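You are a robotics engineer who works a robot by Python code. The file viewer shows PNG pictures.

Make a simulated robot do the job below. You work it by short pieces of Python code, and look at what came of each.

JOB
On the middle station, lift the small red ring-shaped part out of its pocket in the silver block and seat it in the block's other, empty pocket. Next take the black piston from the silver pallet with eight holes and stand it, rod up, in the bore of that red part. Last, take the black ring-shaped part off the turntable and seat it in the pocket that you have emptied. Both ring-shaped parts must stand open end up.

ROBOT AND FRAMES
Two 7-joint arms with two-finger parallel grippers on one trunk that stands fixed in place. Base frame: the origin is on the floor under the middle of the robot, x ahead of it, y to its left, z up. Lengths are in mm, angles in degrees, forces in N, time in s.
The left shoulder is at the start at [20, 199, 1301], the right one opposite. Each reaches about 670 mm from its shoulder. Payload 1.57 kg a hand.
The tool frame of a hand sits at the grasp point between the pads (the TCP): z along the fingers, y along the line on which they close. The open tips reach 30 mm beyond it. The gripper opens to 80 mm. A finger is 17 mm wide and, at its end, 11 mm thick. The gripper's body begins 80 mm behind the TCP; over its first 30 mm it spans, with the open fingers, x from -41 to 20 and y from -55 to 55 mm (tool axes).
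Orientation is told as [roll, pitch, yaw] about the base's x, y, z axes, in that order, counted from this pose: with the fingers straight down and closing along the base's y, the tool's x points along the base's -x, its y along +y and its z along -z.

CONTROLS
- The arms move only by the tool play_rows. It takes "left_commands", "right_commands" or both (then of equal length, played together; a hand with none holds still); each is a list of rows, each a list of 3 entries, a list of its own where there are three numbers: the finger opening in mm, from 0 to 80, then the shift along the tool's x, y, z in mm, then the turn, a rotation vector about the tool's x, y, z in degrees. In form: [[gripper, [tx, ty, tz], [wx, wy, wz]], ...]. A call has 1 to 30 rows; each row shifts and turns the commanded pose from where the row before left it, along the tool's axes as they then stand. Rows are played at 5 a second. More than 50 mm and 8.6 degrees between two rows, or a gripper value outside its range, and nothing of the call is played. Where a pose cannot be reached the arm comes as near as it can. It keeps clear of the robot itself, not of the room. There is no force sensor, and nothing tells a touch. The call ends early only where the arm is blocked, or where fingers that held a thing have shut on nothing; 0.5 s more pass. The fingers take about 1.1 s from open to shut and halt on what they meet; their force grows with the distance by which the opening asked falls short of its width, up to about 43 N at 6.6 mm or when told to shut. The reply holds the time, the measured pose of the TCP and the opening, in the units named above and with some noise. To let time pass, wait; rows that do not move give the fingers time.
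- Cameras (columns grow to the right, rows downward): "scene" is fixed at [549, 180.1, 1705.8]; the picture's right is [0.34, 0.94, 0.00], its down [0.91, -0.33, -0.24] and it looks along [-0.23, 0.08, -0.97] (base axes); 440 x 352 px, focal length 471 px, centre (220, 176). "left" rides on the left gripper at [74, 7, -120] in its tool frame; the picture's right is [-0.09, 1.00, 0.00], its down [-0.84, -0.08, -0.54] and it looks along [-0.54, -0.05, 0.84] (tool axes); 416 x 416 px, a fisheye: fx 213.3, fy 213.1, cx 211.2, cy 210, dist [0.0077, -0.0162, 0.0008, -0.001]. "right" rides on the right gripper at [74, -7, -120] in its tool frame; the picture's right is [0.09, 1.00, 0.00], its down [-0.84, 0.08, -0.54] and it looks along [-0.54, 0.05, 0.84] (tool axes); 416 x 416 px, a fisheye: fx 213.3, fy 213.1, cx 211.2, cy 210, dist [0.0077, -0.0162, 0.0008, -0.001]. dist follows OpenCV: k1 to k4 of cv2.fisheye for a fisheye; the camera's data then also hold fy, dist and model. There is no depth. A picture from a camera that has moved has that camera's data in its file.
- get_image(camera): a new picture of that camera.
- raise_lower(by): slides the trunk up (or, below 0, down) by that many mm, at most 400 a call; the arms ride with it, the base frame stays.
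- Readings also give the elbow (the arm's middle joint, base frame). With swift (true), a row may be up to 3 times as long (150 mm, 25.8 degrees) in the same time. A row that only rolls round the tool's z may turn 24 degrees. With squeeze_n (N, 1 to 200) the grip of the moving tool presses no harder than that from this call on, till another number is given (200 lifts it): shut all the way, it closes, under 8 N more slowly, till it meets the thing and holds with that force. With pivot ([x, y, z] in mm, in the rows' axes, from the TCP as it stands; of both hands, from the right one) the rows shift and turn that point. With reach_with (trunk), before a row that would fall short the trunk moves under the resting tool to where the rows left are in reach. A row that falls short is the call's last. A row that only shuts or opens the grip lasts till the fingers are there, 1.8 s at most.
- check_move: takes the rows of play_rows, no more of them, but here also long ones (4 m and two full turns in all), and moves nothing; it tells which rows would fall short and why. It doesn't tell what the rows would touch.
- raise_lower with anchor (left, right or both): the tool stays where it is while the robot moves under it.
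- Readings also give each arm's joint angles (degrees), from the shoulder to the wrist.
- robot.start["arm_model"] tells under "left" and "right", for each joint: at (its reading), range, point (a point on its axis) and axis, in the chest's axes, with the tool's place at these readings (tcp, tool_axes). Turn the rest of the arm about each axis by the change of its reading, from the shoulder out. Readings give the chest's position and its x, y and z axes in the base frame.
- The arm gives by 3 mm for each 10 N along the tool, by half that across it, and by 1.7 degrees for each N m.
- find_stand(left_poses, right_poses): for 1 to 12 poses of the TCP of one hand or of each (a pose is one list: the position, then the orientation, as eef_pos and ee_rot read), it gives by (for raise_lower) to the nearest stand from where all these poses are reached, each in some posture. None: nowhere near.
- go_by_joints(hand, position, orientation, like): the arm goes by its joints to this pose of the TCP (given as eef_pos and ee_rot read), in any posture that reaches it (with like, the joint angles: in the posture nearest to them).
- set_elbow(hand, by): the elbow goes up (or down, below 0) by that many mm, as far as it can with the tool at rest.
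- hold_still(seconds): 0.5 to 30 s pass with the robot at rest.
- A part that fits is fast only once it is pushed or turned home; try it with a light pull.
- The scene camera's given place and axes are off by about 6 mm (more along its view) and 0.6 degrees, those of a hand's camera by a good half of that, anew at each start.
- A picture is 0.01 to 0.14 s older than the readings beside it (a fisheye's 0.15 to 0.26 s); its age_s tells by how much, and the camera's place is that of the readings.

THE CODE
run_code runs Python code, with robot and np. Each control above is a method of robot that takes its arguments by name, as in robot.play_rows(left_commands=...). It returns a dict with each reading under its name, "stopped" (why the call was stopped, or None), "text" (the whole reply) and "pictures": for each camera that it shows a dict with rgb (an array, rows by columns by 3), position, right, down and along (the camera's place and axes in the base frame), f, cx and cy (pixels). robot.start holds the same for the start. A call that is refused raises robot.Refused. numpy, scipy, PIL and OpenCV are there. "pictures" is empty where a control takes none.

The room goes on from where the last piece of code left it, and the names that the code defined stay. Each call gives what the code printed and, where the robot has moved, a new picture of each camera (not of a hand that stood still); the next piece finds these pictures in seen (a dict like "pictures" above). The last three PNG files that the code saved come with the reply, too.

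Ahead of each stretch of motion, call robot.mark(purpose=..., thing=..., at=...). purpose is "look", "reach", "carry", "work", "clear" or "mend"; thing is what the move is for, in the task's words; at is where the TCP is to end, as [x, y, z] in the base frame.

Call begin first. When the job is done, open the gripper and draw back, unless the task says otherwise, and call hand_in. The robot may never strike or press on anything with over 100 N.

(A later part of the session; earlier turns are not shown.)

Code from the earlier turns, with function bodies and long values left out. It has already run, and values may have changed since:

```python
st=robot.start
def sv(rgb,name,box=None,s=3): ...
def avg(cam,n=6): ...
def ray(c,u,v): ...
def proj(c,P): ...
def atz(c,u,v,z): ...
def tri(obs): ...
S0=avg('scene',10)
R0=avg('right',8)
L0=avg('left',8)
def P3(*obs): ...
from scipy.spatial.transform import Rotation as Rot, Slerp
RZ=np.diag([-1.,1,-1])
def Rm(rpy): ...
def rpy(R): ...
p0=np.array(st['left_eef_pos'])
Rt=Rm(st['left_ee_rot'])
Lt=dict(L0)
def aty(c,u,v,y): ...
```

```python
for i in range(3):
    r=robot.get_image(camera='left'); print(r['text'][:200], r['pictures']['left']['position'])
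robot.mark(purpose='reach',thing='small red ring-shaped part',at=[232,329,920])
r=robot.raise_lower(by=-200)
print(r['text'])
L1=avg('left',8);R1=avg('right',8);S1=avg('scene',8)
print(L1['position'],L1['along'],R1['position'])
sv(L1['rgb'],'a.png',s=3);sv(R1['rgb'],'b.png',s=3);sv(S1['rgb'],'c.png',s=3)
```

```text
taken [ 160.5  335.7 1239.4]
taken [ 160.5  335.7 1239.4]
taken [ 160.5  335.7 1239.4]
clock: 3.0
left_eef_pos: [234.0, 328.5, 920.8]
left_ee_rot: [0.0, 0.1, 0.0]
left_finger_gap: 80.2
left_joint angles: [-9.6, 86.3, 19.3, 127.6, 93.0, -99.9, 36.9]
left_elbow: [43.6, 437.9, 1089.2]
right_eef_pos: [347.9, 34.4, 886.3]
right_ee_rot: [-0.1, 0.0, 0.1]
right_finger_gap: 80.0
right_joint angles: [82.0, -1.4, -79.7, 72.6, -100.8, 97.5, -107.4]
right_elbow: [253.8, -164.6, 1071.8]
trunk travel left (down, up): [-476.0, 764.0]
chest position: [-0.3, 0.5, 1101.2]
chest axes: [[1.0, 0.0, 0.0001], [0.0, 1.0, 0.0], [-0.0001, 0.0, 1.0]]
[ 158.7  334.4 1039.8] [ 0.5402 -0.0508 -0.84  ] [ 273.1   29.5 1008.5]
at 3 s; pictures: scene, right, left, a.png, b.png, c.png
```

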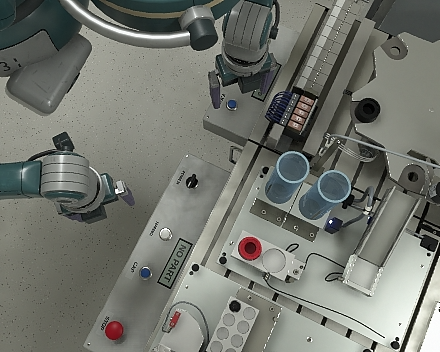

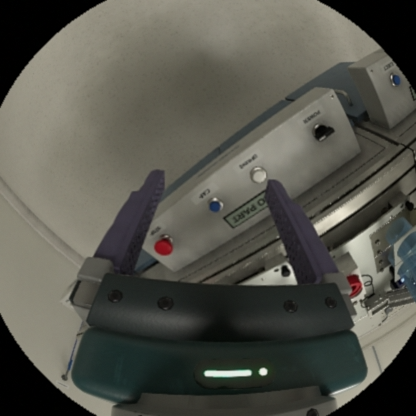

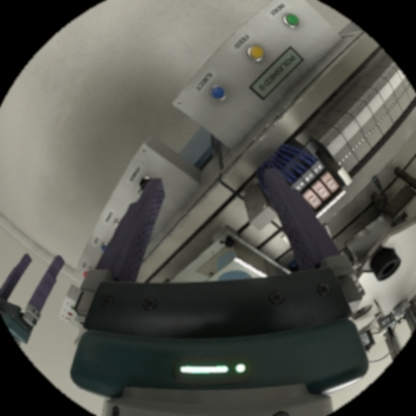

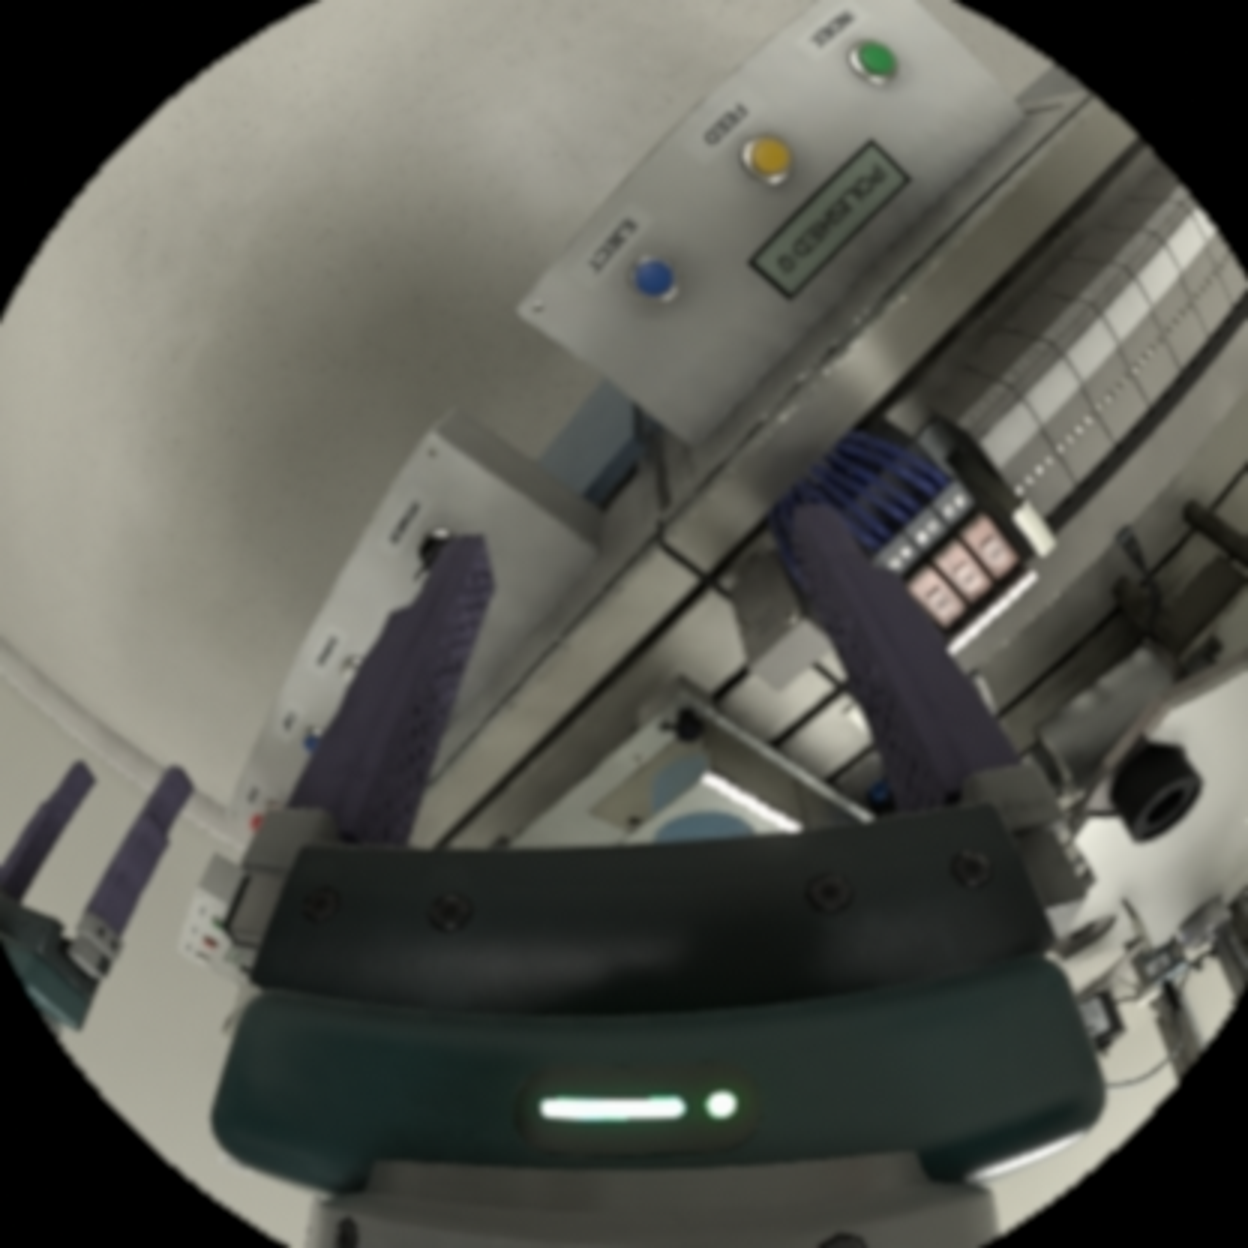

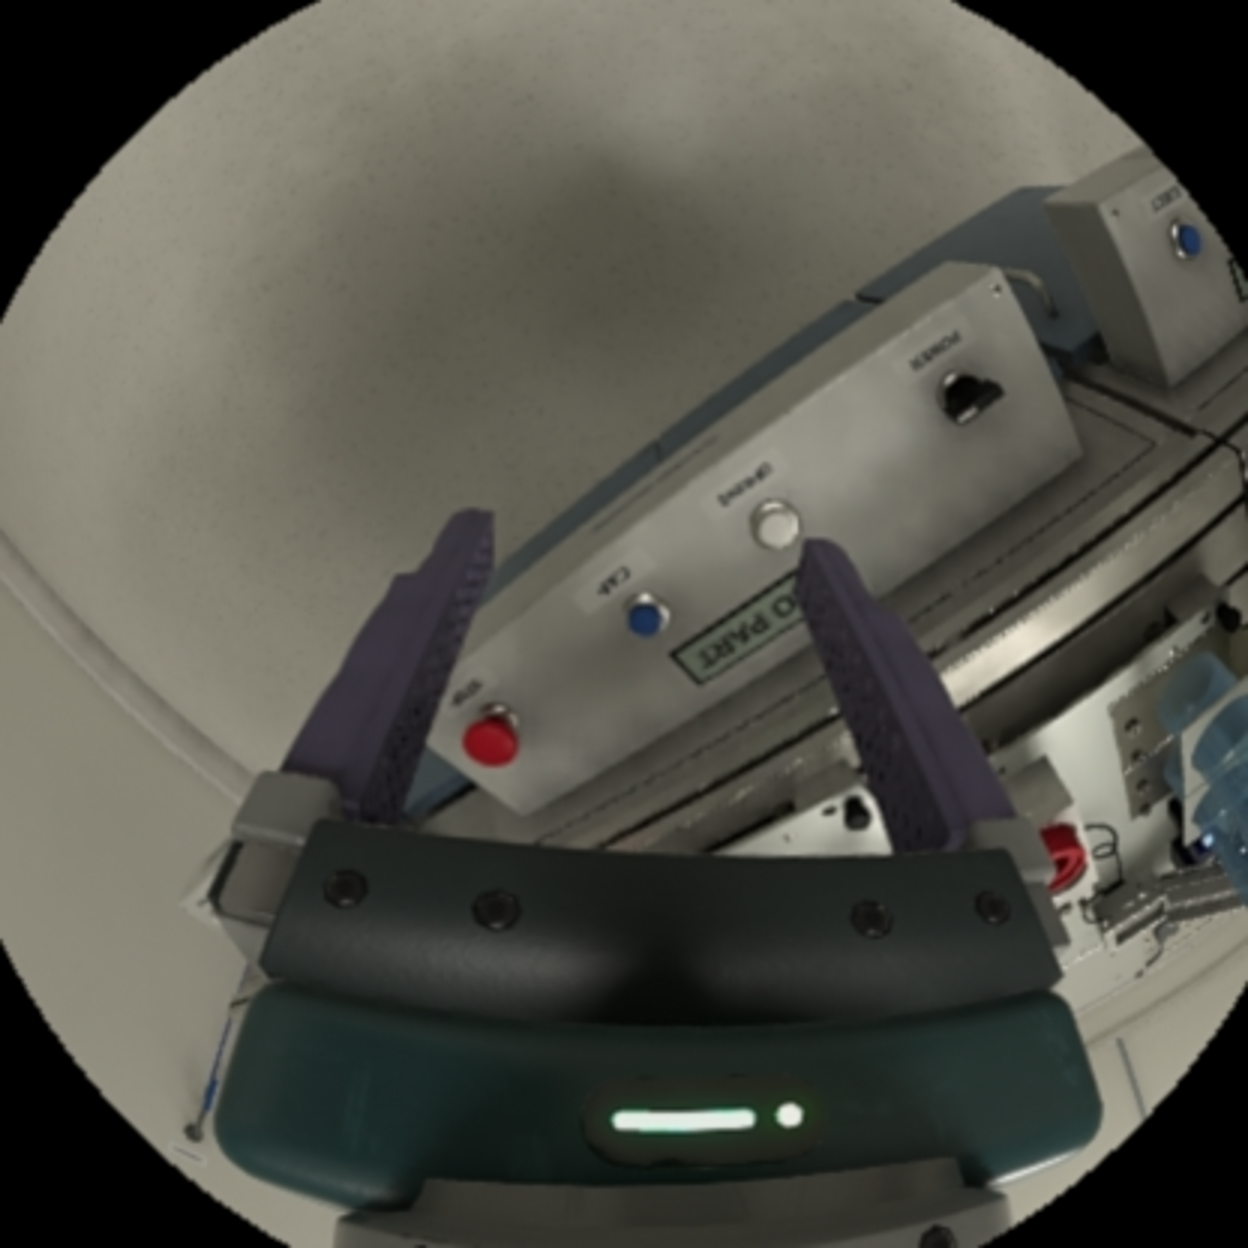

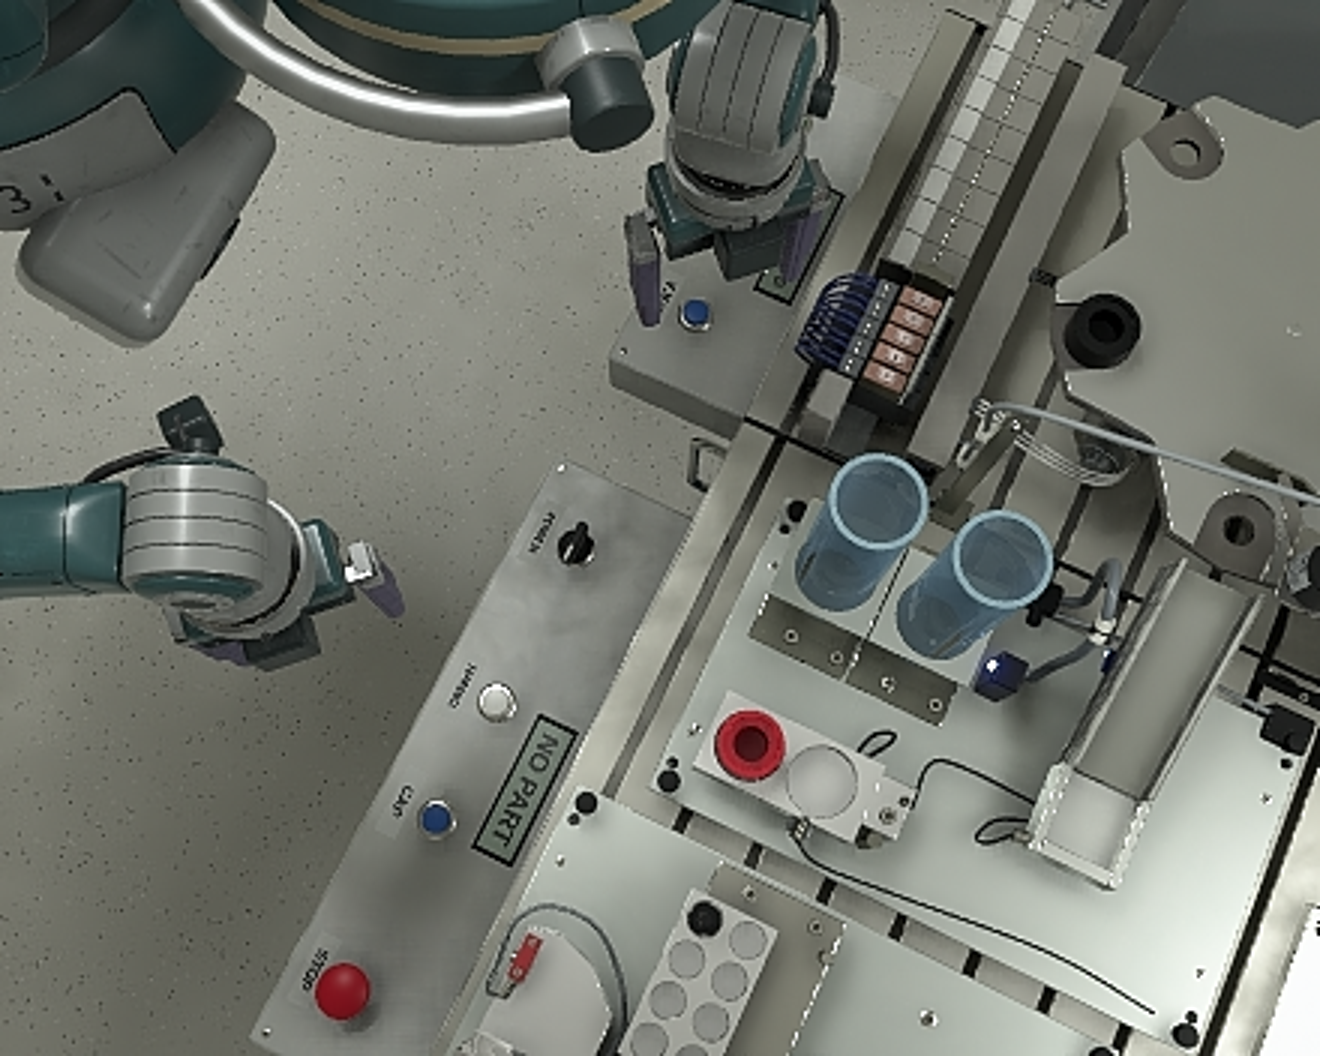

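```python
from scipy.interpolate import CubicSpline, PchipInterpolator
AM=st['arm_model']['left']
def FK(q,chest):
    R=np.eye(3);t=np.zeros(3)
    for i in range(7):
        ax=np.array(AM['axis'][i]);ax=ax/np.linalg.norm(ax);p=np.array(AM['point'][i])
        Ri=Rot.from_rotvec(ax*np.radians(q[i]-AM['at'][i])).as_matrix()
        t=t+R@(p-Ri@p);R=R@Ri
    return R@np.array(AM['tcp'])+t+np.array(chest),R@np.array(AM['tool_axes']).T
print(FK(r['left_joint angles'],[0,0,1101])[0])
cur={'p':np.array([232.8,328.5,920.0]),'R':Rm([0,0,0]),'g':80.}
def mkrows(poses):
    rows=[];p=cur['p'];R=cur['R']
    for (p2,R2,g) in poses:
        rows.append([float(g),[float(x) for x in R.T@(p2-p)],[float(x) for x in np.degrees(Rot.from_matrix(R.T@R2).as_rotvec())]]);p=p2;R=R2
    return rows
def path(wps,n,ease=True):
    # wps: list of (pos, rpy or None, grip or None); smooth curve from the commanded pose
    P=[cur['p']];Rs=[cur['R']];G=[cur['g']]
    for p,o,g in wps:
        P.append(np.array(p,float));Rs.append(Rs[-1] if o is None else Rm(o));G.append(G[-1] if g is None else g)
    P=np.array(P);s=np.r_[0,np.cumsum(np.linalg.norm(np.diff(P,axis=0),axis=1)+1e-3)];s/=s[-1]
    f=PchipInterpolator(s,P);sl=Slerp(s,Rot.from_matrix(np.array(Rs)))
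    t=np.arange(1,n+1)/n
    if ease: t=0.45*t+0.55*(3*t**2-2*t**3)
    t=np.clip(t,0,1)
    return [(f(x),sl(x).as_matrix(),np.interp(x,s,G)) for x in t]
def box(x,y,z):
    return np.array([[a,b,c] for a in np.linspace(*x,4) for b in np.linspace(*y,5) for c in np.linspace(*z,5)])
def handpts(g):
    return np.vstack([box((-9,9),(g/2,g/2+18),(-80,30)),box((-9,9),(-g/2-18,-g/2),(-80,30)),box((-41,25),(-58,58),(-125,-80)),box((-45,45),(-45,45),(-250,-125)),box((50,100),(-15,30),(-150,-110))])
TUB=[(411,347),(459,396)]
def clear(poses):
    m=1e9
    for p,R,g in poses:
        X=handpts(g)@R.T+p
        for c in TUB:
            d=np.hypot(np.maximum(np.hypot(X[:,0]-c[0],X[:,1]-c[1])-25,0),np.maximum(X[:,2]-1010,0)); m=min(m,d.min())
    return round(m,1)
LOG=[]
def play(poses,**kw):
    r=robot.play_rows(left_commands=mkrows(poses),**kw)
    cur['p'],cur['R'],cur['g']=np.array(poses[-1][0]),poses[-1][1],float(poses[-1][2])
    pf,Rf=FK(r['left_joint angles'],[0,0,1101])
    print('stopped',r['stopped'],'| cmd',cur['p'].round(1),rpy(cur['R']).round(1),'| read',r['left_eef_pos'],r['left_ee_rot'],'gap',r['left_finger_gap'],'| FK',pf.round(1),rpy(Rf).round(2),'chest',r['chest position'],r['trunk travel left (down, up)'])
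    print('  q',r['left_joint angles'],'elbow',r['left_elbow'])
    if r['stopped']: print(r['text'])
    LOG.append((dict(cur),{k:v for k,v in r.items() if k!='pictures'}))
    return r
ps=path([((310,262,926),[0,-12,14],70),((400,218,926),[0,-24,31],62),((470,239,915),[0,-30,40],60)],13)
print(clear(ps),max(np.linalg.norm(x[1]) for x in mkrows(ps)),max(np.linalg.norm(x[2]) for x in mkrows(ps)))
R40=Rm([0,-30,40]);R25=Rm([0,-38,25])
ext=ps+[(np.array([483,250,875.]),R40,60),(np.array([515,282,900.]),R40,60),(np.array([515,282,872.]),R40,60),(np.array([515,282,920.]),R40,60),(np.array([565,192,925.]),R25,30),(np.array([565,192,885.]),R25,30),(np.array([511,284,925.]),R25,30),(np.array([511,284,875.]),R25,30)]
print([clear([e]) for e in ext])
print(robot.check_move(left_commands=mkrows(ext))['text'])
```

```text
[232.63952573 328.65392788 919.50018399]
43.9 28.71558744671731 5.611724105345318
[np.float64(106.7), np.float64(99.0), np.float64(90.6), np.float64(81.7), np.float64(71.6), np.float64(64.3), np.float64(59.8), np.float64(56.4), np.float64(53.5), np.float64(49.6), np.float64(47.3), np.float64(46.6), np.float64(43.9), np.float64(38.7), np.float64(33.7), np.float64(33.7), np.float64(33.8), np.float64(122.6), np.float64(122.6), np.float64(16.4), np.float64(16.4)]
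left hand would fall short: row 5, 6, 7, 8, 9, 10, 11, 12, 13, 14, 15, 16, 17, 18, 19, 20, 21 (row 5: the arm would meet the robot's body; short by 24.0 mm and 4.0 degrees; another posture of the arm reaches the last pose; with reach_with the robot looks for a place from which the rows are in reach)
at 3 s; pictures: scene
```

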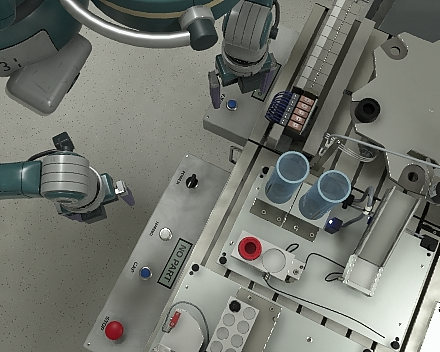

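```python
R38=Rm([0,-36,40]);R20=Rm([0,-36,15])
for wps in [[((312,268,926),[0,-3,8],70),((400,220,926),[0,-18,27],62),((470,239,915),[0,-30,40],60)]]:
    ps=path(wps,14)
    print(clear(ps),max(np.linalg.norm(x[1]) for x in mkrows(ps)),max(np.linalg.norm(x[2]) for x in mkrows(ps)))
    ext=ps+[(np.array([483,250,875.]),R40,60),(np.array([515,282,900.]),R40,60),(np.array([515,282,872.]),R40,60),(np.array([515,282,920.]),R40,60),(np.array([565,194,925.]),R20,30),(np.array([565,194,885.]),R20,30),(np.array([513,281,925.]),R38,30),(np.array([513,281,875.]),R38,30)]
    print([float(clear([e])) for e in ext])
    print(robot.check_move(left_commands=mkrows(ext))['text'])
```

```text
42.2 26.398013106331398 5.976953052528141
[104.9, 94.7, 83.1, 69.8, 54.8, 44.5, 42.2, 44.7, 48.1, 48.3, 47.7, 46.5, 45.2, 43.9, 38.7, 33.7, 33.7, 33.8, 105.6, 105.6, 33.2, 33.2]
left hand would fall short: row 5, 6, 7, 8, 9, 10, 11, 12, 13, 14, 15, 16, 17, 18, 19, 20, 21, 22 (row 5: the arm would meet the robot's body; short by 21.0 mm and 2.0 degrees; another posture of the arm reaches the last pose; with reach_with the robot looks for a place from which the rows are in reach)
at 3 s; pictures: scene
```

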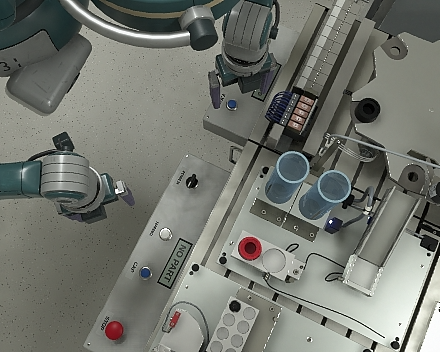

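```python
def probe(d,o=(0,0,0),n=20):
    ps=path([(cur['p']+np.array(d,float),list(o),None)],n,ease=False)
    t=robot.check_move(left_commands=mkrows(ps))['text']
    i=t.find('(')
    print(d,o,t[i:i+230] if i>=0 else t[:100])
for d in [(200,0,0),(0,-200,0),(140,-140,0),(140,-140,-60),(140,-140,-140),(140,-140,60),(180,-80,0),(0,0,200),(0,200,0),(80,-180,0)]:
    probe(d)
probe((237,-90,-5),(0,-30,40))
probe((120,-30,0),(0,-30,0))
probe((120,-100,0),(0,-30,0))
sv(S1['rgb'],'c.png',(0,0,300,240),4.5)
```

```text
(200, 0, 0) (0, 0, 0) every row is in reach
(0, -200, 0) (0, 0, 0) every row is in reach
(140, -140, 0) (0, 0, 0) every row is in reach
(140, -140, -60) (0, 0, 0) every row is in reach
(140, -140, -140) (0, 0, 0) every row is in reach
(140, -140, 60) (0, 0, 0) (row 2: the arm would meet the robot's body; short by 8.0 mm and 0.0 degrees; another posture of the arm reaches the last pose; with reach_with the robot looks for a place from which the rows are in reach)
(180, -80, 0) (0, 0, 0) every row is in reach
(0, 0, 200) (0, 0, 0) (row 2: the arm would meet the robot's body; short by 10.0 mm and 0.0 degrees; the last pose is in reach with the trunk moved by 200.0 mm; with reach_with the robot looks for a place from which the rows are in reach)
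(0, 200, 0) (0, 0, 0) every row is in reach
(80, -180, 0) (0, 0, 0) every row is in reach
(237, -90, -5) (0, -30, 40) every row is in reach
(120, -30, 0) (0, -30, 0) every row is in reach
(120, -100, 0) (0, -30, 0) every row is in reach
at 3 s; pictures: scene, c.png
```

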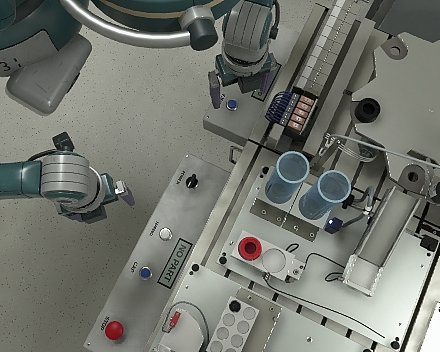

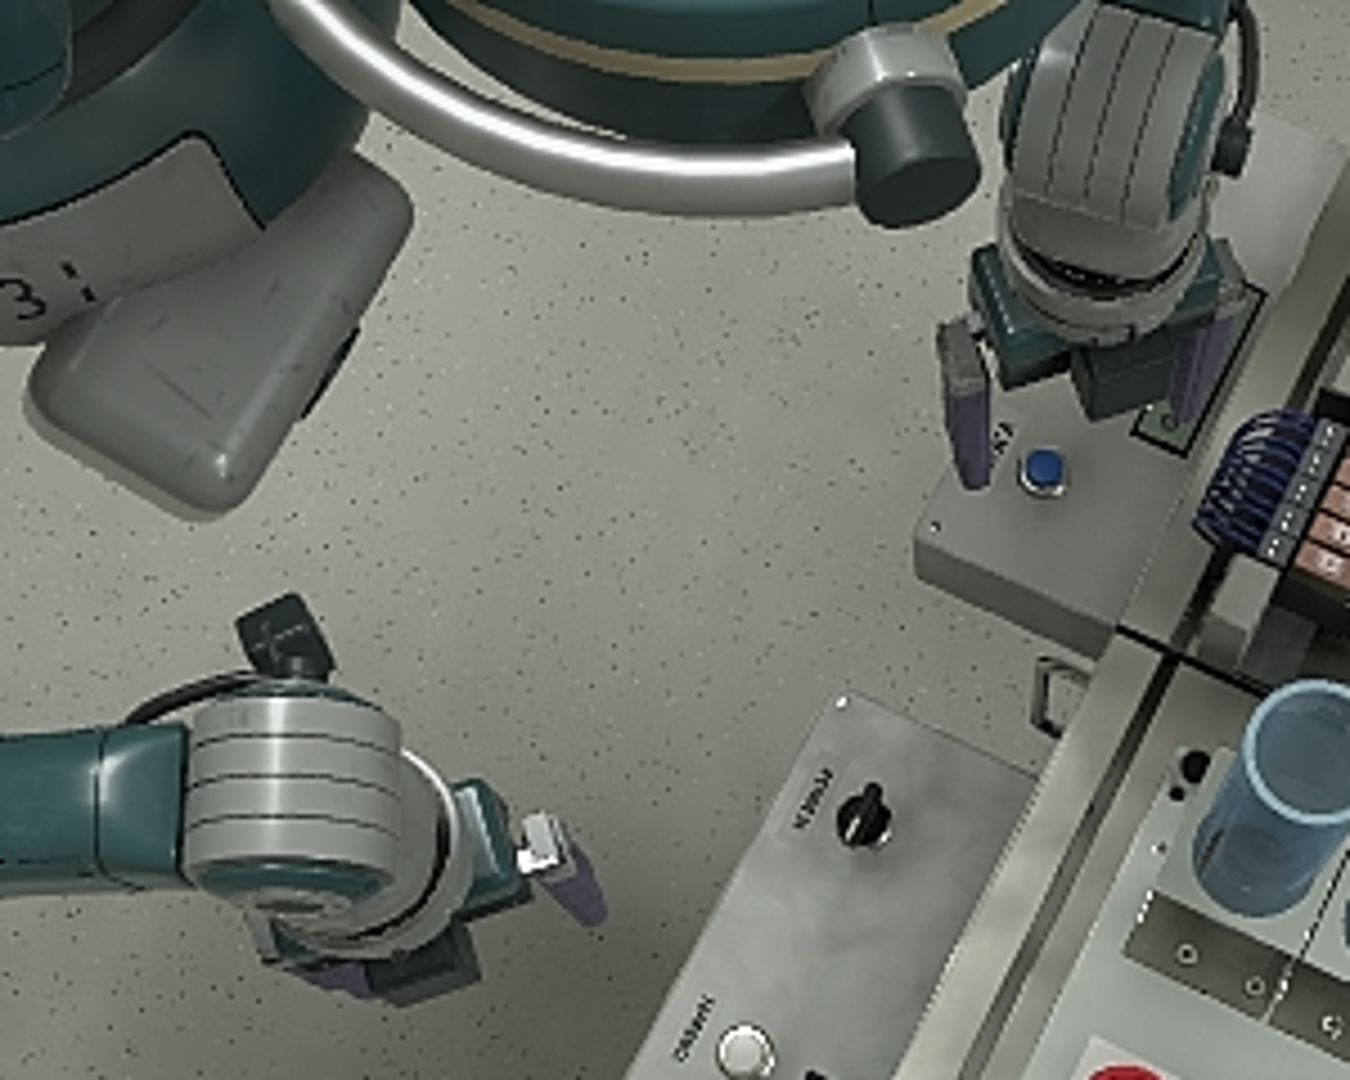

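```python
ps=path([((310,262,919),[0,-12,14],70),((400,218,918),[0,-24,31],62),((470,239,915),[0,-30,40],60)],13)
print(clear(ps),max(np.linalg.norm(x[1]) for x in mkrows(ps)),max(np.linalg.norm(x[2]) for x in mkrows(ps)))
ext=ps+[(np.array([483,250,875.]),R40,60),(np.array([515,282,900.]),R40,60),(np.array([515,282,872.]),R40,60),(np.array([515,282,920.]),R40,60),(np.array([565,194,925.]),R20,30),(np.array([565,194,885.]),R20,30),(np.array([513,281,925.]),R38,30),(np.array([513,281,875.]),R38,30),
 (np.array([480,250,930.]),R38,30),(np.array([380,240,940.]),R38,30),(np.array([290,350,950.]),R38,30),(np.array([310,505,970.]),R38,30),(np.array([330,527,935.]),R38,30)]
print([float(clear([e])) for e in ext])
print(robot.check_move(left_commands=mkrows(ext))['text'])
```

```text
43.9 28.58309950380443 5.5925826118567254
[106.7, 99.0, 90.6, 81.7, 71.6, 64.2, 60.0, 56.5, 53.6, 49.6, 47.3, 46.6, 43.9, 38.7, 33.7, 33.7, 33.8, 105.6, 105.6, 33.2, 33.2, 41.0, 48.6, 55.9, 107.9, 104.4]
left hand would fall short: row 5, 6, 7, 8, 9, 10, 11, 12, 13, 14, 15, 16, 17, 18, 19, 20, 21, 22, 23, 24 (row 5: the arm would meet the robot's body; short by 25.0 mm and 5.0 degrees; another posture of the arm reaches the last pose; with reach_with the robot looks for a place from which the rows are in reach)
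at 3 s; pictures: scene
```

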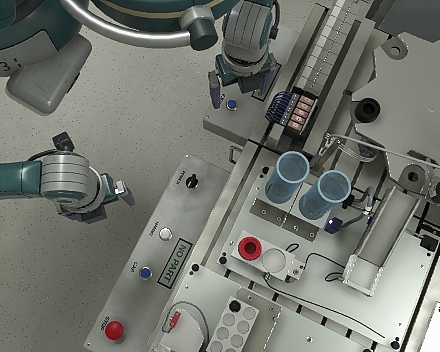

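```python
def chk(ps,n=200):
    t=robot.check_move(left_commands=mkrows(ps))['text']; i=t.find('(')
    return t[i:i+n] if i>=0 else t[:100]
for n in (13,20):
  for w1,w2 in [((310,262,919),(400,218,918)),((310,262,908),(400,218,910)),((315,275,915),(400,230,915)),((315,275,905),(400,230,910))]:
    for o1 in ([0,-12,14],[0,-16,8]):
        ps=path([(w1,o1,70),(w2,[0,-24,31],62),((470,239,915),[0,-30,40],60)],n)
        print(n,w1,w2,o1,clear(ps),chk(ps,90))
```

```text
13 (310, 262, 919) (400, 218, 918) [0, -12, 14] 43.9 (row 5: the arm would meet the robot's body; short by 25.0 mm and 5.0 degrees; another pos
13 (310, 262, 919) (400, 218, 918) [0, -16, 8] 43.9 (row 6: the arm would meet the robot's body; short by 26.0 mm and 6.0 degrees; another pos
13 (310, 262, 908) (400, 218, 910) [0, -12, 14] 43.9 (row 6: the arm would meet the robot's body; short by 25.0 mm and 5.0 degrees; another pos
13 (310, 262, 908) (400, 218, 910) [0, -16, 8] 43.9 (row 6: the arm would meet the robot's body; short by 26.0 mm and 6.0 degrees; another pos
13 (315, 275, 915) (400, 230, 915) [0, -12, 14] 39.4 (row 6: the arm would meet the robot's body; short by 25.0 mm and 5.0 degrees; another pos
13 (315, 275, 915) (400, 230, 915) [0, -16, 8] 39.4 (row 6: the arm would meet the robot's body; short by 9.0 mm and 2.0 degrees; another post
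13 (315, 275, 905) (400, 230, 910) [0, -12, 14] 39.4 (row 6: the arm would meet the robot's body; short by 15.0 mm and 3.0 degrees; another pos
13 (315, 275, 905) (400, 230, 910) [0, -16, 8] 39.4 (row 6: the arm would meet the robot's body; short by 5.0 mm and 1.0 degrees; another post
20 (310, 262, 919) (400, 218, 918) [0, -12, 14] 43.9 (row 8: the arm would meet the robot's body; short by 13.0 mm and 2.0 degrees; another pos
20 (310, 262, 919) (400, 218, 918) [0, -16, 8] 43.9 (row 9: the arm would meet the robot's body; short by 16.0 mm and 4.0 degrees; another pos
20 (310, 262, 908) (400, 218, 910) [0, -12, 14] 43.9 (row 8: the arm would meet the robot's body; short by 8.0 mm and 2.0 degrees; another post
20 (310, 262, 908) (400, 218, 910) [0, -16, 8] 43.9 (row 9: the arm would meet the robot's body; short by 16.0 mm and 4.0 degrees; another pos
20 (315, 275, 915) (400, 230, 915) [0, -12, 14] 39.6 (row 9: the arm would meet the robot's body; short by 17.0 mm and 4.0 degrees; another pos
20 (315, 275, 915) (400, 230, 915) [0, -16, 8] 39.6 (row 9: the arm would meet the robot's body; short by 15.0 mm and 4.0 degrees; another pos
20 (315, 275, 905) (400, 230, 910) [0, -12, 14] 39.6 (row 9: the arm would meet the robot's body; short by 16.0 mm and 3.0 degrees; another pos
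20 (315, 275, 905) (400, 230, 910) [0, -16, 8] 39.6 (row 10: the arm would meet the robot's body; short by 18.0 mm and 4.0 degrees; another po
at 3 s; pictures: scene
```

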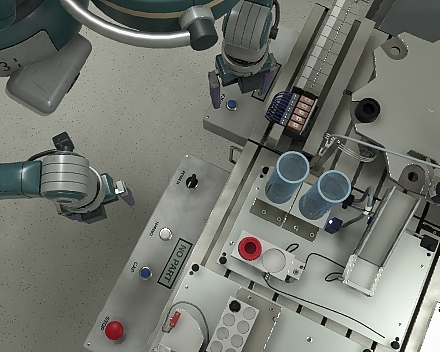

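```python
ps=path([((470,239,915),[0,-30,40],58)],14); print('straight',clear(ps),chk(ps))
ps=path([((470,239,915),[0,-30,40],58)],20,ease=False); print('straight20',clear(ps),chk(ps))
for y in (280,270,260,250,240):
  for z in (917,900):
    for o in ([0,-15,20],[0,-24,20],[0,-24,8],[0,-8,8]):
        ps=path([((350,y,z),o,60),((470,239,915),[0,-30,40],60)],14)
        print(y,z,o,clear(ps),chk(ps,70))
```

```text
straight 8.7 (row 6: the arm would meet the robot's body; short by 22.0 mm and 4.0 degrees; another posture of the arm reaches the last pose; with reach_with the robot looks for a place from which the rows are in 
straight20 8.0 (row 8: the arm would meet the robot's body; short by 11.0 mm and 2.0 degrees; another posture of the arm reaches the last pose; with reach_with the robot looks for a place from which the rows are in 
280 917 [0, -15, 20] 13.1 (row 6: the arm would meet the robot's body; short by 22.0 mm and 4.0 
280 917 [0, -24, 20] 11.8 (row 7: the arm would meet the robot's body; short by 11.0 mm and 3.0 
280 917 [0, -24, 8] 8.2 (row 8: the arm would meet the robot's body; short by 23.0 mm and 6.0 
280 917 [0, -8, 8] 6.5 (row 6: the arm would meet the robot's body; short by 21.0 mm and 2.0 
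280 900 [0, -15, 20] 13.1 (row 7: the arm would meet the robot's body; short by 17.0 mm and 3.0 
280 900 [0, -24, 20] 11.9 (row 7: the arm would meet the robot's body; short by 22.0 mm and 5.0 
280 900 [0, -24, 8] 8.3 (row 8: the arm would meet the robot's body; short by 11.0 mm and 3.0 
280 900 [0, -8, 8] 6.5 (row 6: the arm would meet the robot's body; short by 22.0 mm and 2.0 
270 917 [0, -15, 20] 19.4 (row 6: the arm would meet the robot's body; short by 22.0 mm and 4.0 
270 917 [0, -24, 20] 18.4 (row 7: the arm would meet the robot's body; short by 11.0 mm and 3.0 
270 917 [0, -24, 8] 15.9 (row 8: the arm would meet the robot's body; short by 23.0 mm and 6.0 
270 917 [0, -8, 8] 13.0 (row 6: the arm would meet the robot's body; short by 21.0 mm and 2.0 
270 900 [0, -15, 20] 19.4 (row 7: the arm would meet the robot's body; short by 23.0 mm and 4.0 
270 900 [0, -24, 20] 18.4 (row 7: the arm would meet the robot's body; short by 11.0 mm and 3.0 
270 900 [0, -24, 8] 15.9 (row 8: the arm would meet the robot's body; short by 19.0 mm and 4.0 
270 900 [0, -8, 8] 13.0 (row 6: the arm would meet the robot's body; short by 22.0 mm and 2.0 
260 917 [0, -15, 20] 25.4 (row 6: the arm would meet the robot's body; short by 18.0 mm and 3.0 
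260 917 [0, -24, 20] 24.3 (row 7: the arm would meet the robot's body; short by 23.0 mm and 5.0 
260 917 [0, -24, 8] 23.1 (row 8: the arm would meet the robot's body; short by 21.0 mm and 5.0 
260 917 [0, -8, 8] 19.4 (row 5: the arm would meet the robot's body; short by 22.0 mm and 2.0 
260 900 [0, -15, 20] 25.4 (row 6: the arm would meet the robot's body; short by 11.0 mm and 2.0 
260 900 [0, -24, 20] 24.3 (row 7: the arm would meet the robot's body; short by 16.0 mm and 4.0 
260 900 [0, -24, 8] 23.2 (row 8: the arm would meet the robot's body; short by 20.0 mm and 4.0 
260 900 [0, -8, 8] 19.4 (row 6: the arm would meet the robot's body; short by 17.0 mm and 1.0 
250 917 [0, -15, 20] 29.3 (row 5: the arm would meet the robot's body; short by 19.0 mm and 3.0 
250 917 [0, -24, 20] 28.2 (row 6: the arm would meet the robot's body; short by 11.0 mm and 3.0 
250 917 [0, -24, 8] 27.1 (row 7: the arm would meet the robot's body; short by 17.0 mm and 3.0 
250 917 [0, -8, 8] 24.8 (row 5: the arm would meet the robot's body; short by 11.0 mm and 1.0 
250 900 [0, -15, 20] 29.3 (row 6: the arm would meet the robot's body; short by 23.0 mm and 4.0 
250 900 [0, -24, 20] 28.2 (row 6: the arm would meet the robot's body; short by 23.0 mm and 5.0 
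250 900 [0, -24, 8] 27.1 (row 7: the arm would meet the robot's body; short by 10.0 mm and 2.0 
250 900 [0, -8, 8] 24.8 (row 6: the arm would meet the robot's body; short by 21.0 mm and 2.0 
240 917 [0, -15, 20] 31.3 (row 5: the arm would meet the robot's body; short by 20.0 mm and 3.0 
240 917 [0, -24, 20] 30.8 (row 5: the arm would meet the robot's body; short by 22.0 mm and 4.0 
240 917 [0, -24, 8] 30.3 (row 6: the arm would meet the robot's body; short by 10.0 mm and 2.0 
240 917 [0, -8, 8] 28.8 (row 5: the arm would meet the robot's body; short by 23.0 mm and 2.0 
240 900 [0, -15, 20] 31.3 (row 6: the arm would meet the robot's body; short by 23.0 mm and 4.0 
240 900 [0, -24, 20] 30.8 (row 6: the arm would meet the robot's body; short by 11.0 mm and 3.0 
240 900 [0, -24, 8] 30.3 (row 7: the arm would meet the robot's body; short by 19.0 mm and 4.0 
240 900 [0, -8, 8] 28.8 (row 5: the arm would meet the robot's body; short by 12.0 mm and 1.0
at 3 s; pictures: scene
```

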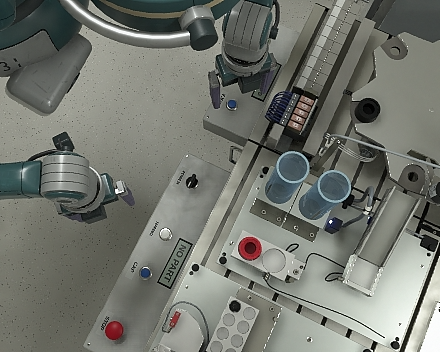

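```python
probe((237,-90,-5),(0,-30,40))
for g in (80,70,58):
    ps=path([((470,239,915),[0,-30,40],g)],20,ease=False); print(g,'straight20',clear(ps),chk(ps,80))
    ps=path([((310,262,919),[0,-12,14],g),((400,218,918),[0,-24,31],g),((470,239,915),[0,-30,40],g)],13); print(g,'curve',clear(ps),chk(ps,80))
for n in (1,2,5,10,14,20,30):
    probe((237,-90,-5),(0,-30,40),n)
    probe((140,-140,0),(0,0,0),n)
```

```text
(237, -90, -5) (0, -30, 40) every row is in reach
80 straight20 2.8 every row is in reach
80 curve 37.1 every row is in reach
70 straight20 5.0 (row 8: the arm would meet the robot's body; short by 11.0 mm and 2.0 degrees; a
70 curve 42.0 (row 5: the arm would meet the robot's body; short by 25.0 mm and 5.0 degrees; a
58 straight20 8.0 (row 8: the arm would meet the robot's body; short by 11.0 mm and 2.0 degrees; a
58 curve 43.9 (row 5: the arm would meet the robot's body; short by 25.0 mm and 5.0 degrees; a
(237, -90, -5) (0, -30, 40) every row is in reach
(140, -140, 0) (0, 0, 0) every row is in reach
(237, -90, -5) (0, -30, 40) every row is in reach
(140, -140, 0) (0, 0, 0) every row is in reach
(237, -90, -5) (0, -30, 40) every row is in reach
(140, -140, 0) (0, 0, 0) every row is in reach
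(237, -90, -5) (0, -30, 40) every row is in reach
(140, -140, 0) (0, 0, 0) every row is in reach
(237, -90, -5) (0, -30, 40) every row is in reach
(140, -140, 0) (0, 0, 0) every row is in reach
(237, -90, -5) (0, -30, 40) every row is in reach
(140, -140, 0) (0, 0, 0) every row is in reach
(237, -90, -5) (0, -30, 40) every row is in reach
(140, -140, 0) (0, 0, 0) every row is in reach
at 3 s; pictures: scene
```

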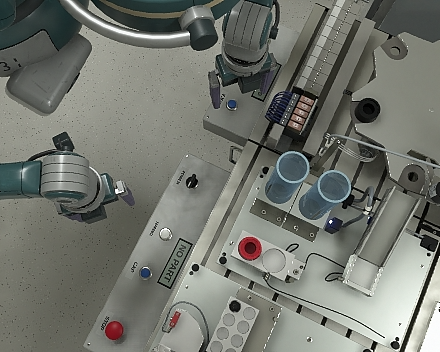

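```python
def setg(ps,g): return [(p,R,g) for p,R,_ in ps]
ps=setg(path([((310,262,917),[0,-12,14],None),((400,218,916),[0,-24,31],None),((470,239,915),[0,-30,40],None)],13),60)
print(clear(ps),chk(ps))
ext=ps+[(np.array([483,250,875.]),R40,60),(np.array([515,282,900.]),R40,60),(np.array([515,282,872.]),R40,60),(np.array([515,282,920.]),R40,60),(np.array([565,194,925.]),R20,30),(np.array([565,194,885.]),R20,30),(np.array([513,281,925.]),R38,30),(np.array([513,281,875.]),R38,30),
 (np.array([480,250,930.]),R38,30),(np.array([380,240,940.]),R38,30),(np.array([290,350,950.]),R38,30),(np.array([310,505,970.]),R38,30),(np.array([330,527,935.]),R38,30)]
for g in (60,80):
    print(robot.check_move(left_commands=mkrows(setg(ext,g)))['text'])
```

```text
43.9 every row is in reach
every row is in reach
every row is in reach
at 3 s; pictures: scene
```

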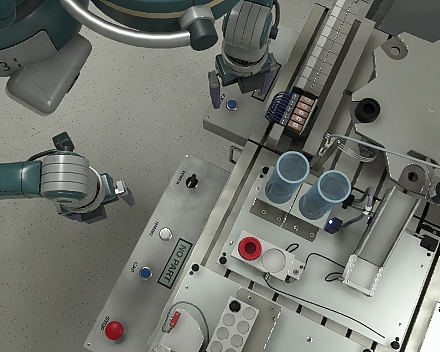

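```python
robot.mark(purpose='reach',thing='small red ring-shaped part',at=[470,239,915])
r2=play(ps)
L2=avg('left',8);S2=avg('scene',8)
sv(L2['rgb'],'a.png',s=3);sv(S2['rgb'],'c.png',s=3)
```

```text
stopped None | cmd [470. 239. 915.] [ -0. -30.  40.] | read [470.2, 237.7, 914.2] [0.0, -29.6, 40.1] gap 60.0 | FK [469.8 238.2 914.6] [ 1.000e-02 -2.968e+01  4.012e+01] chest [-0.2, 0.0, 1100.6] [-476.0, 764.0]
  q [76.0, 35.0, -69.5, 86.4, 47.5, -99.0, 82.8] elbow [225.8, 315.6, 1057.0]
at 7 s; pictures: scene, left, a.png, c.png
```

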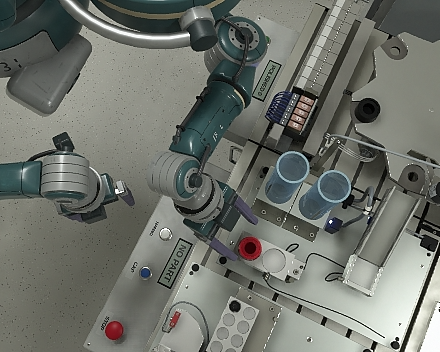

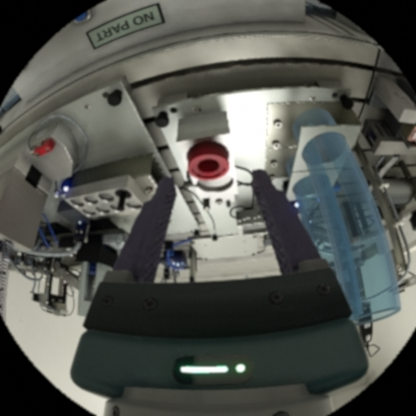

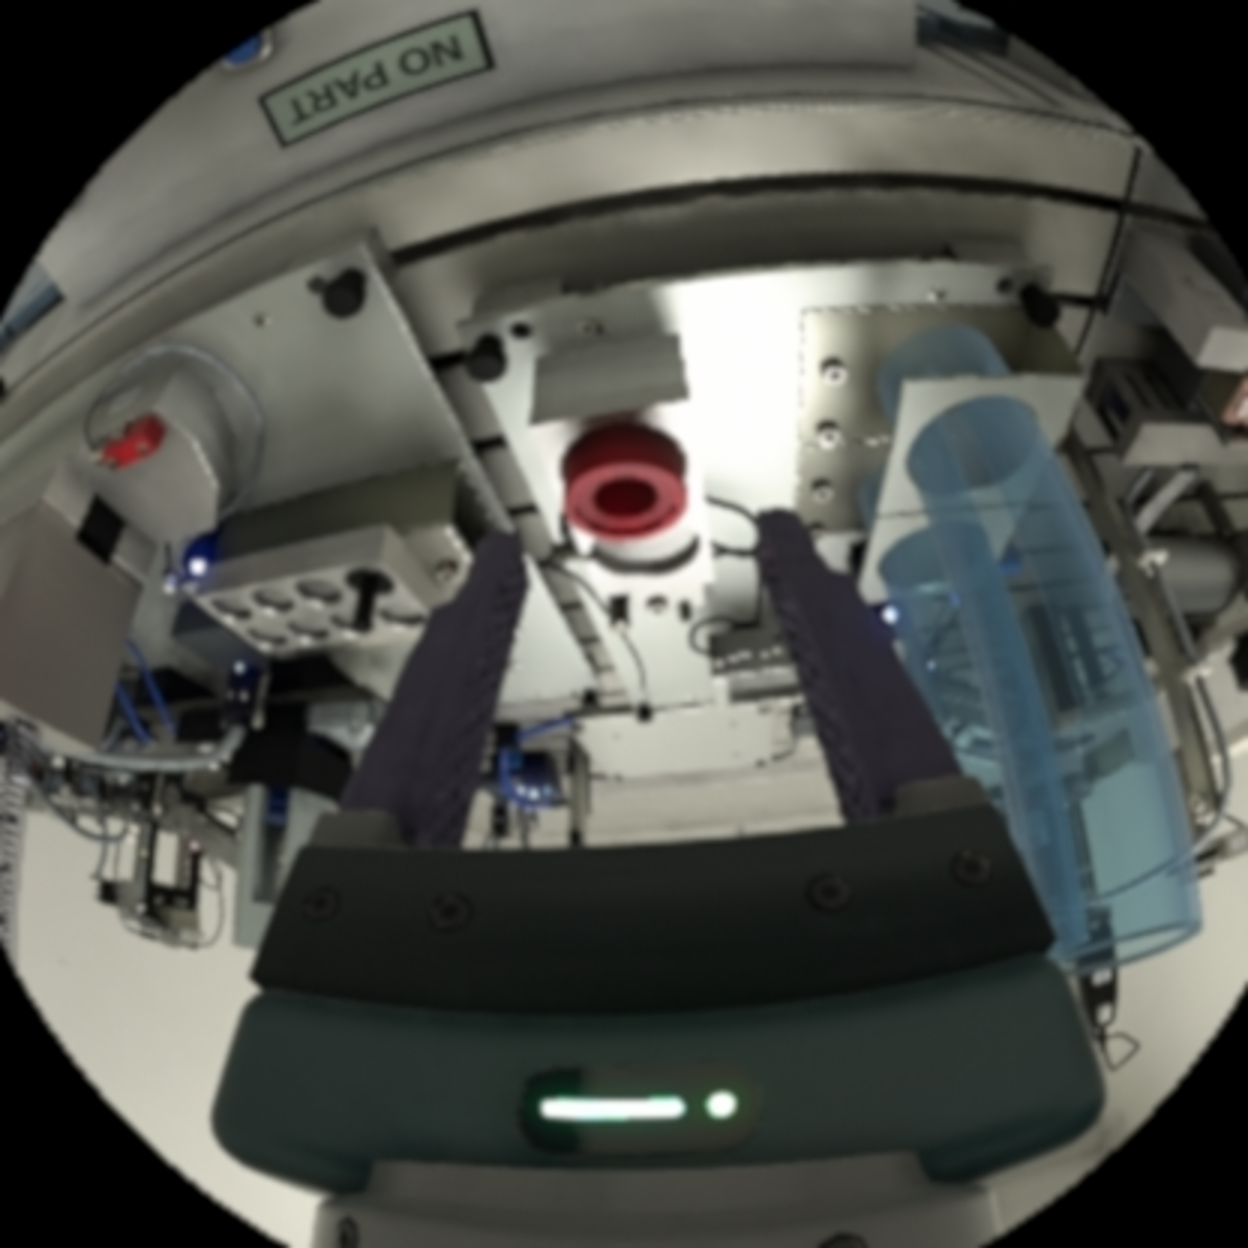

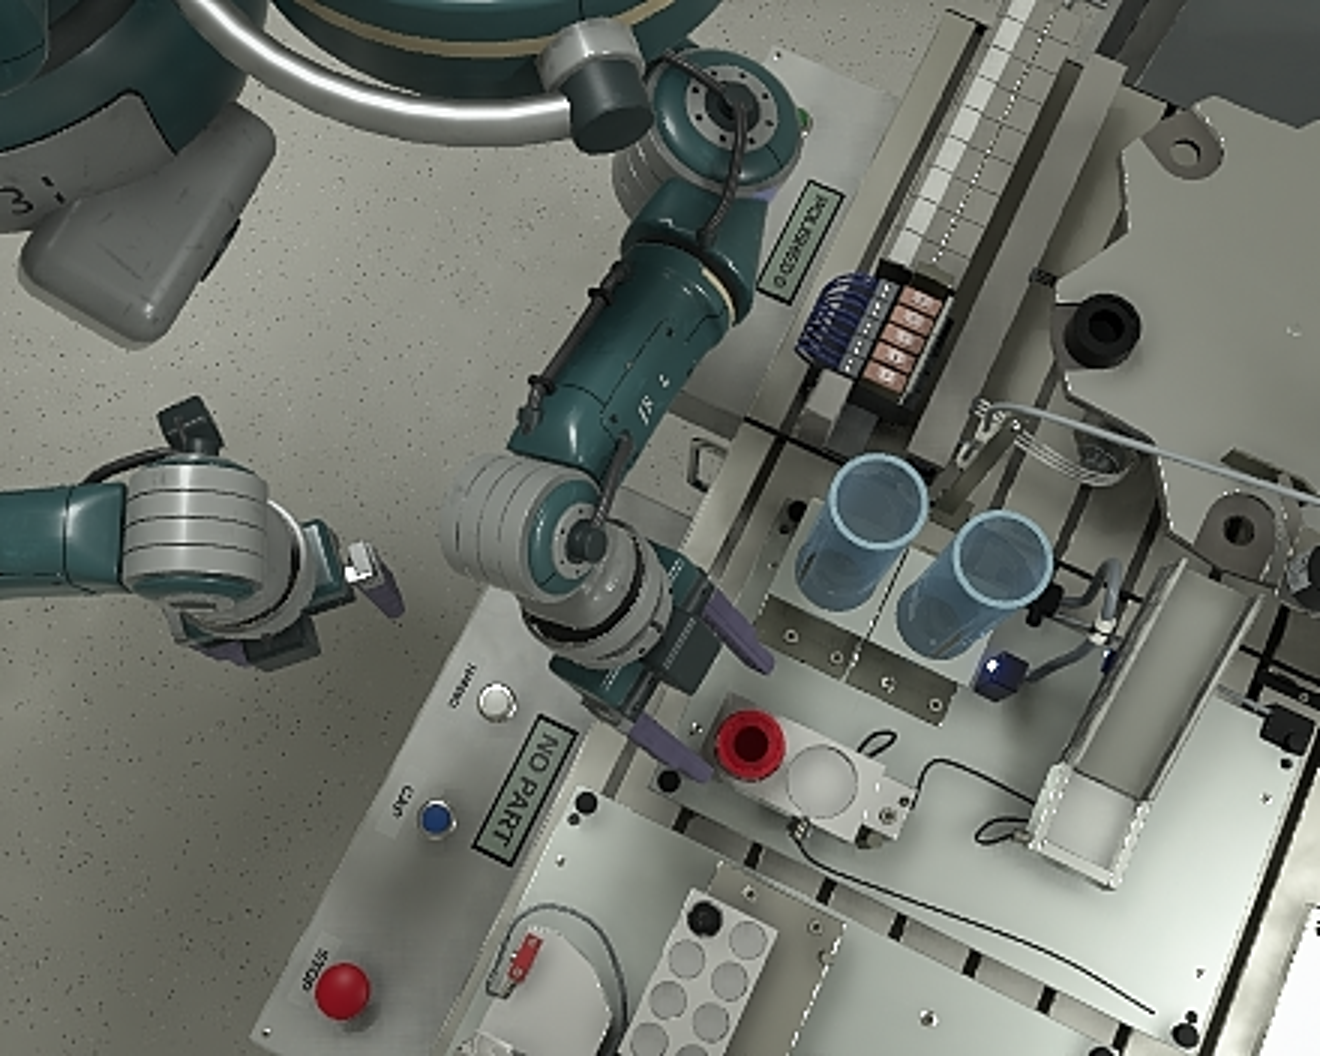

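```python
sv(L2['rgb'],'a.png',(145,95,285,215),9)
sv(S2['rgb'],'b.png',(195,185,315,295),10)
sv(L2['rgb'],'c.png',(55,150,165,230),11)
```

```text
at 7 s; pictures: a.png, b.png, c.png
```

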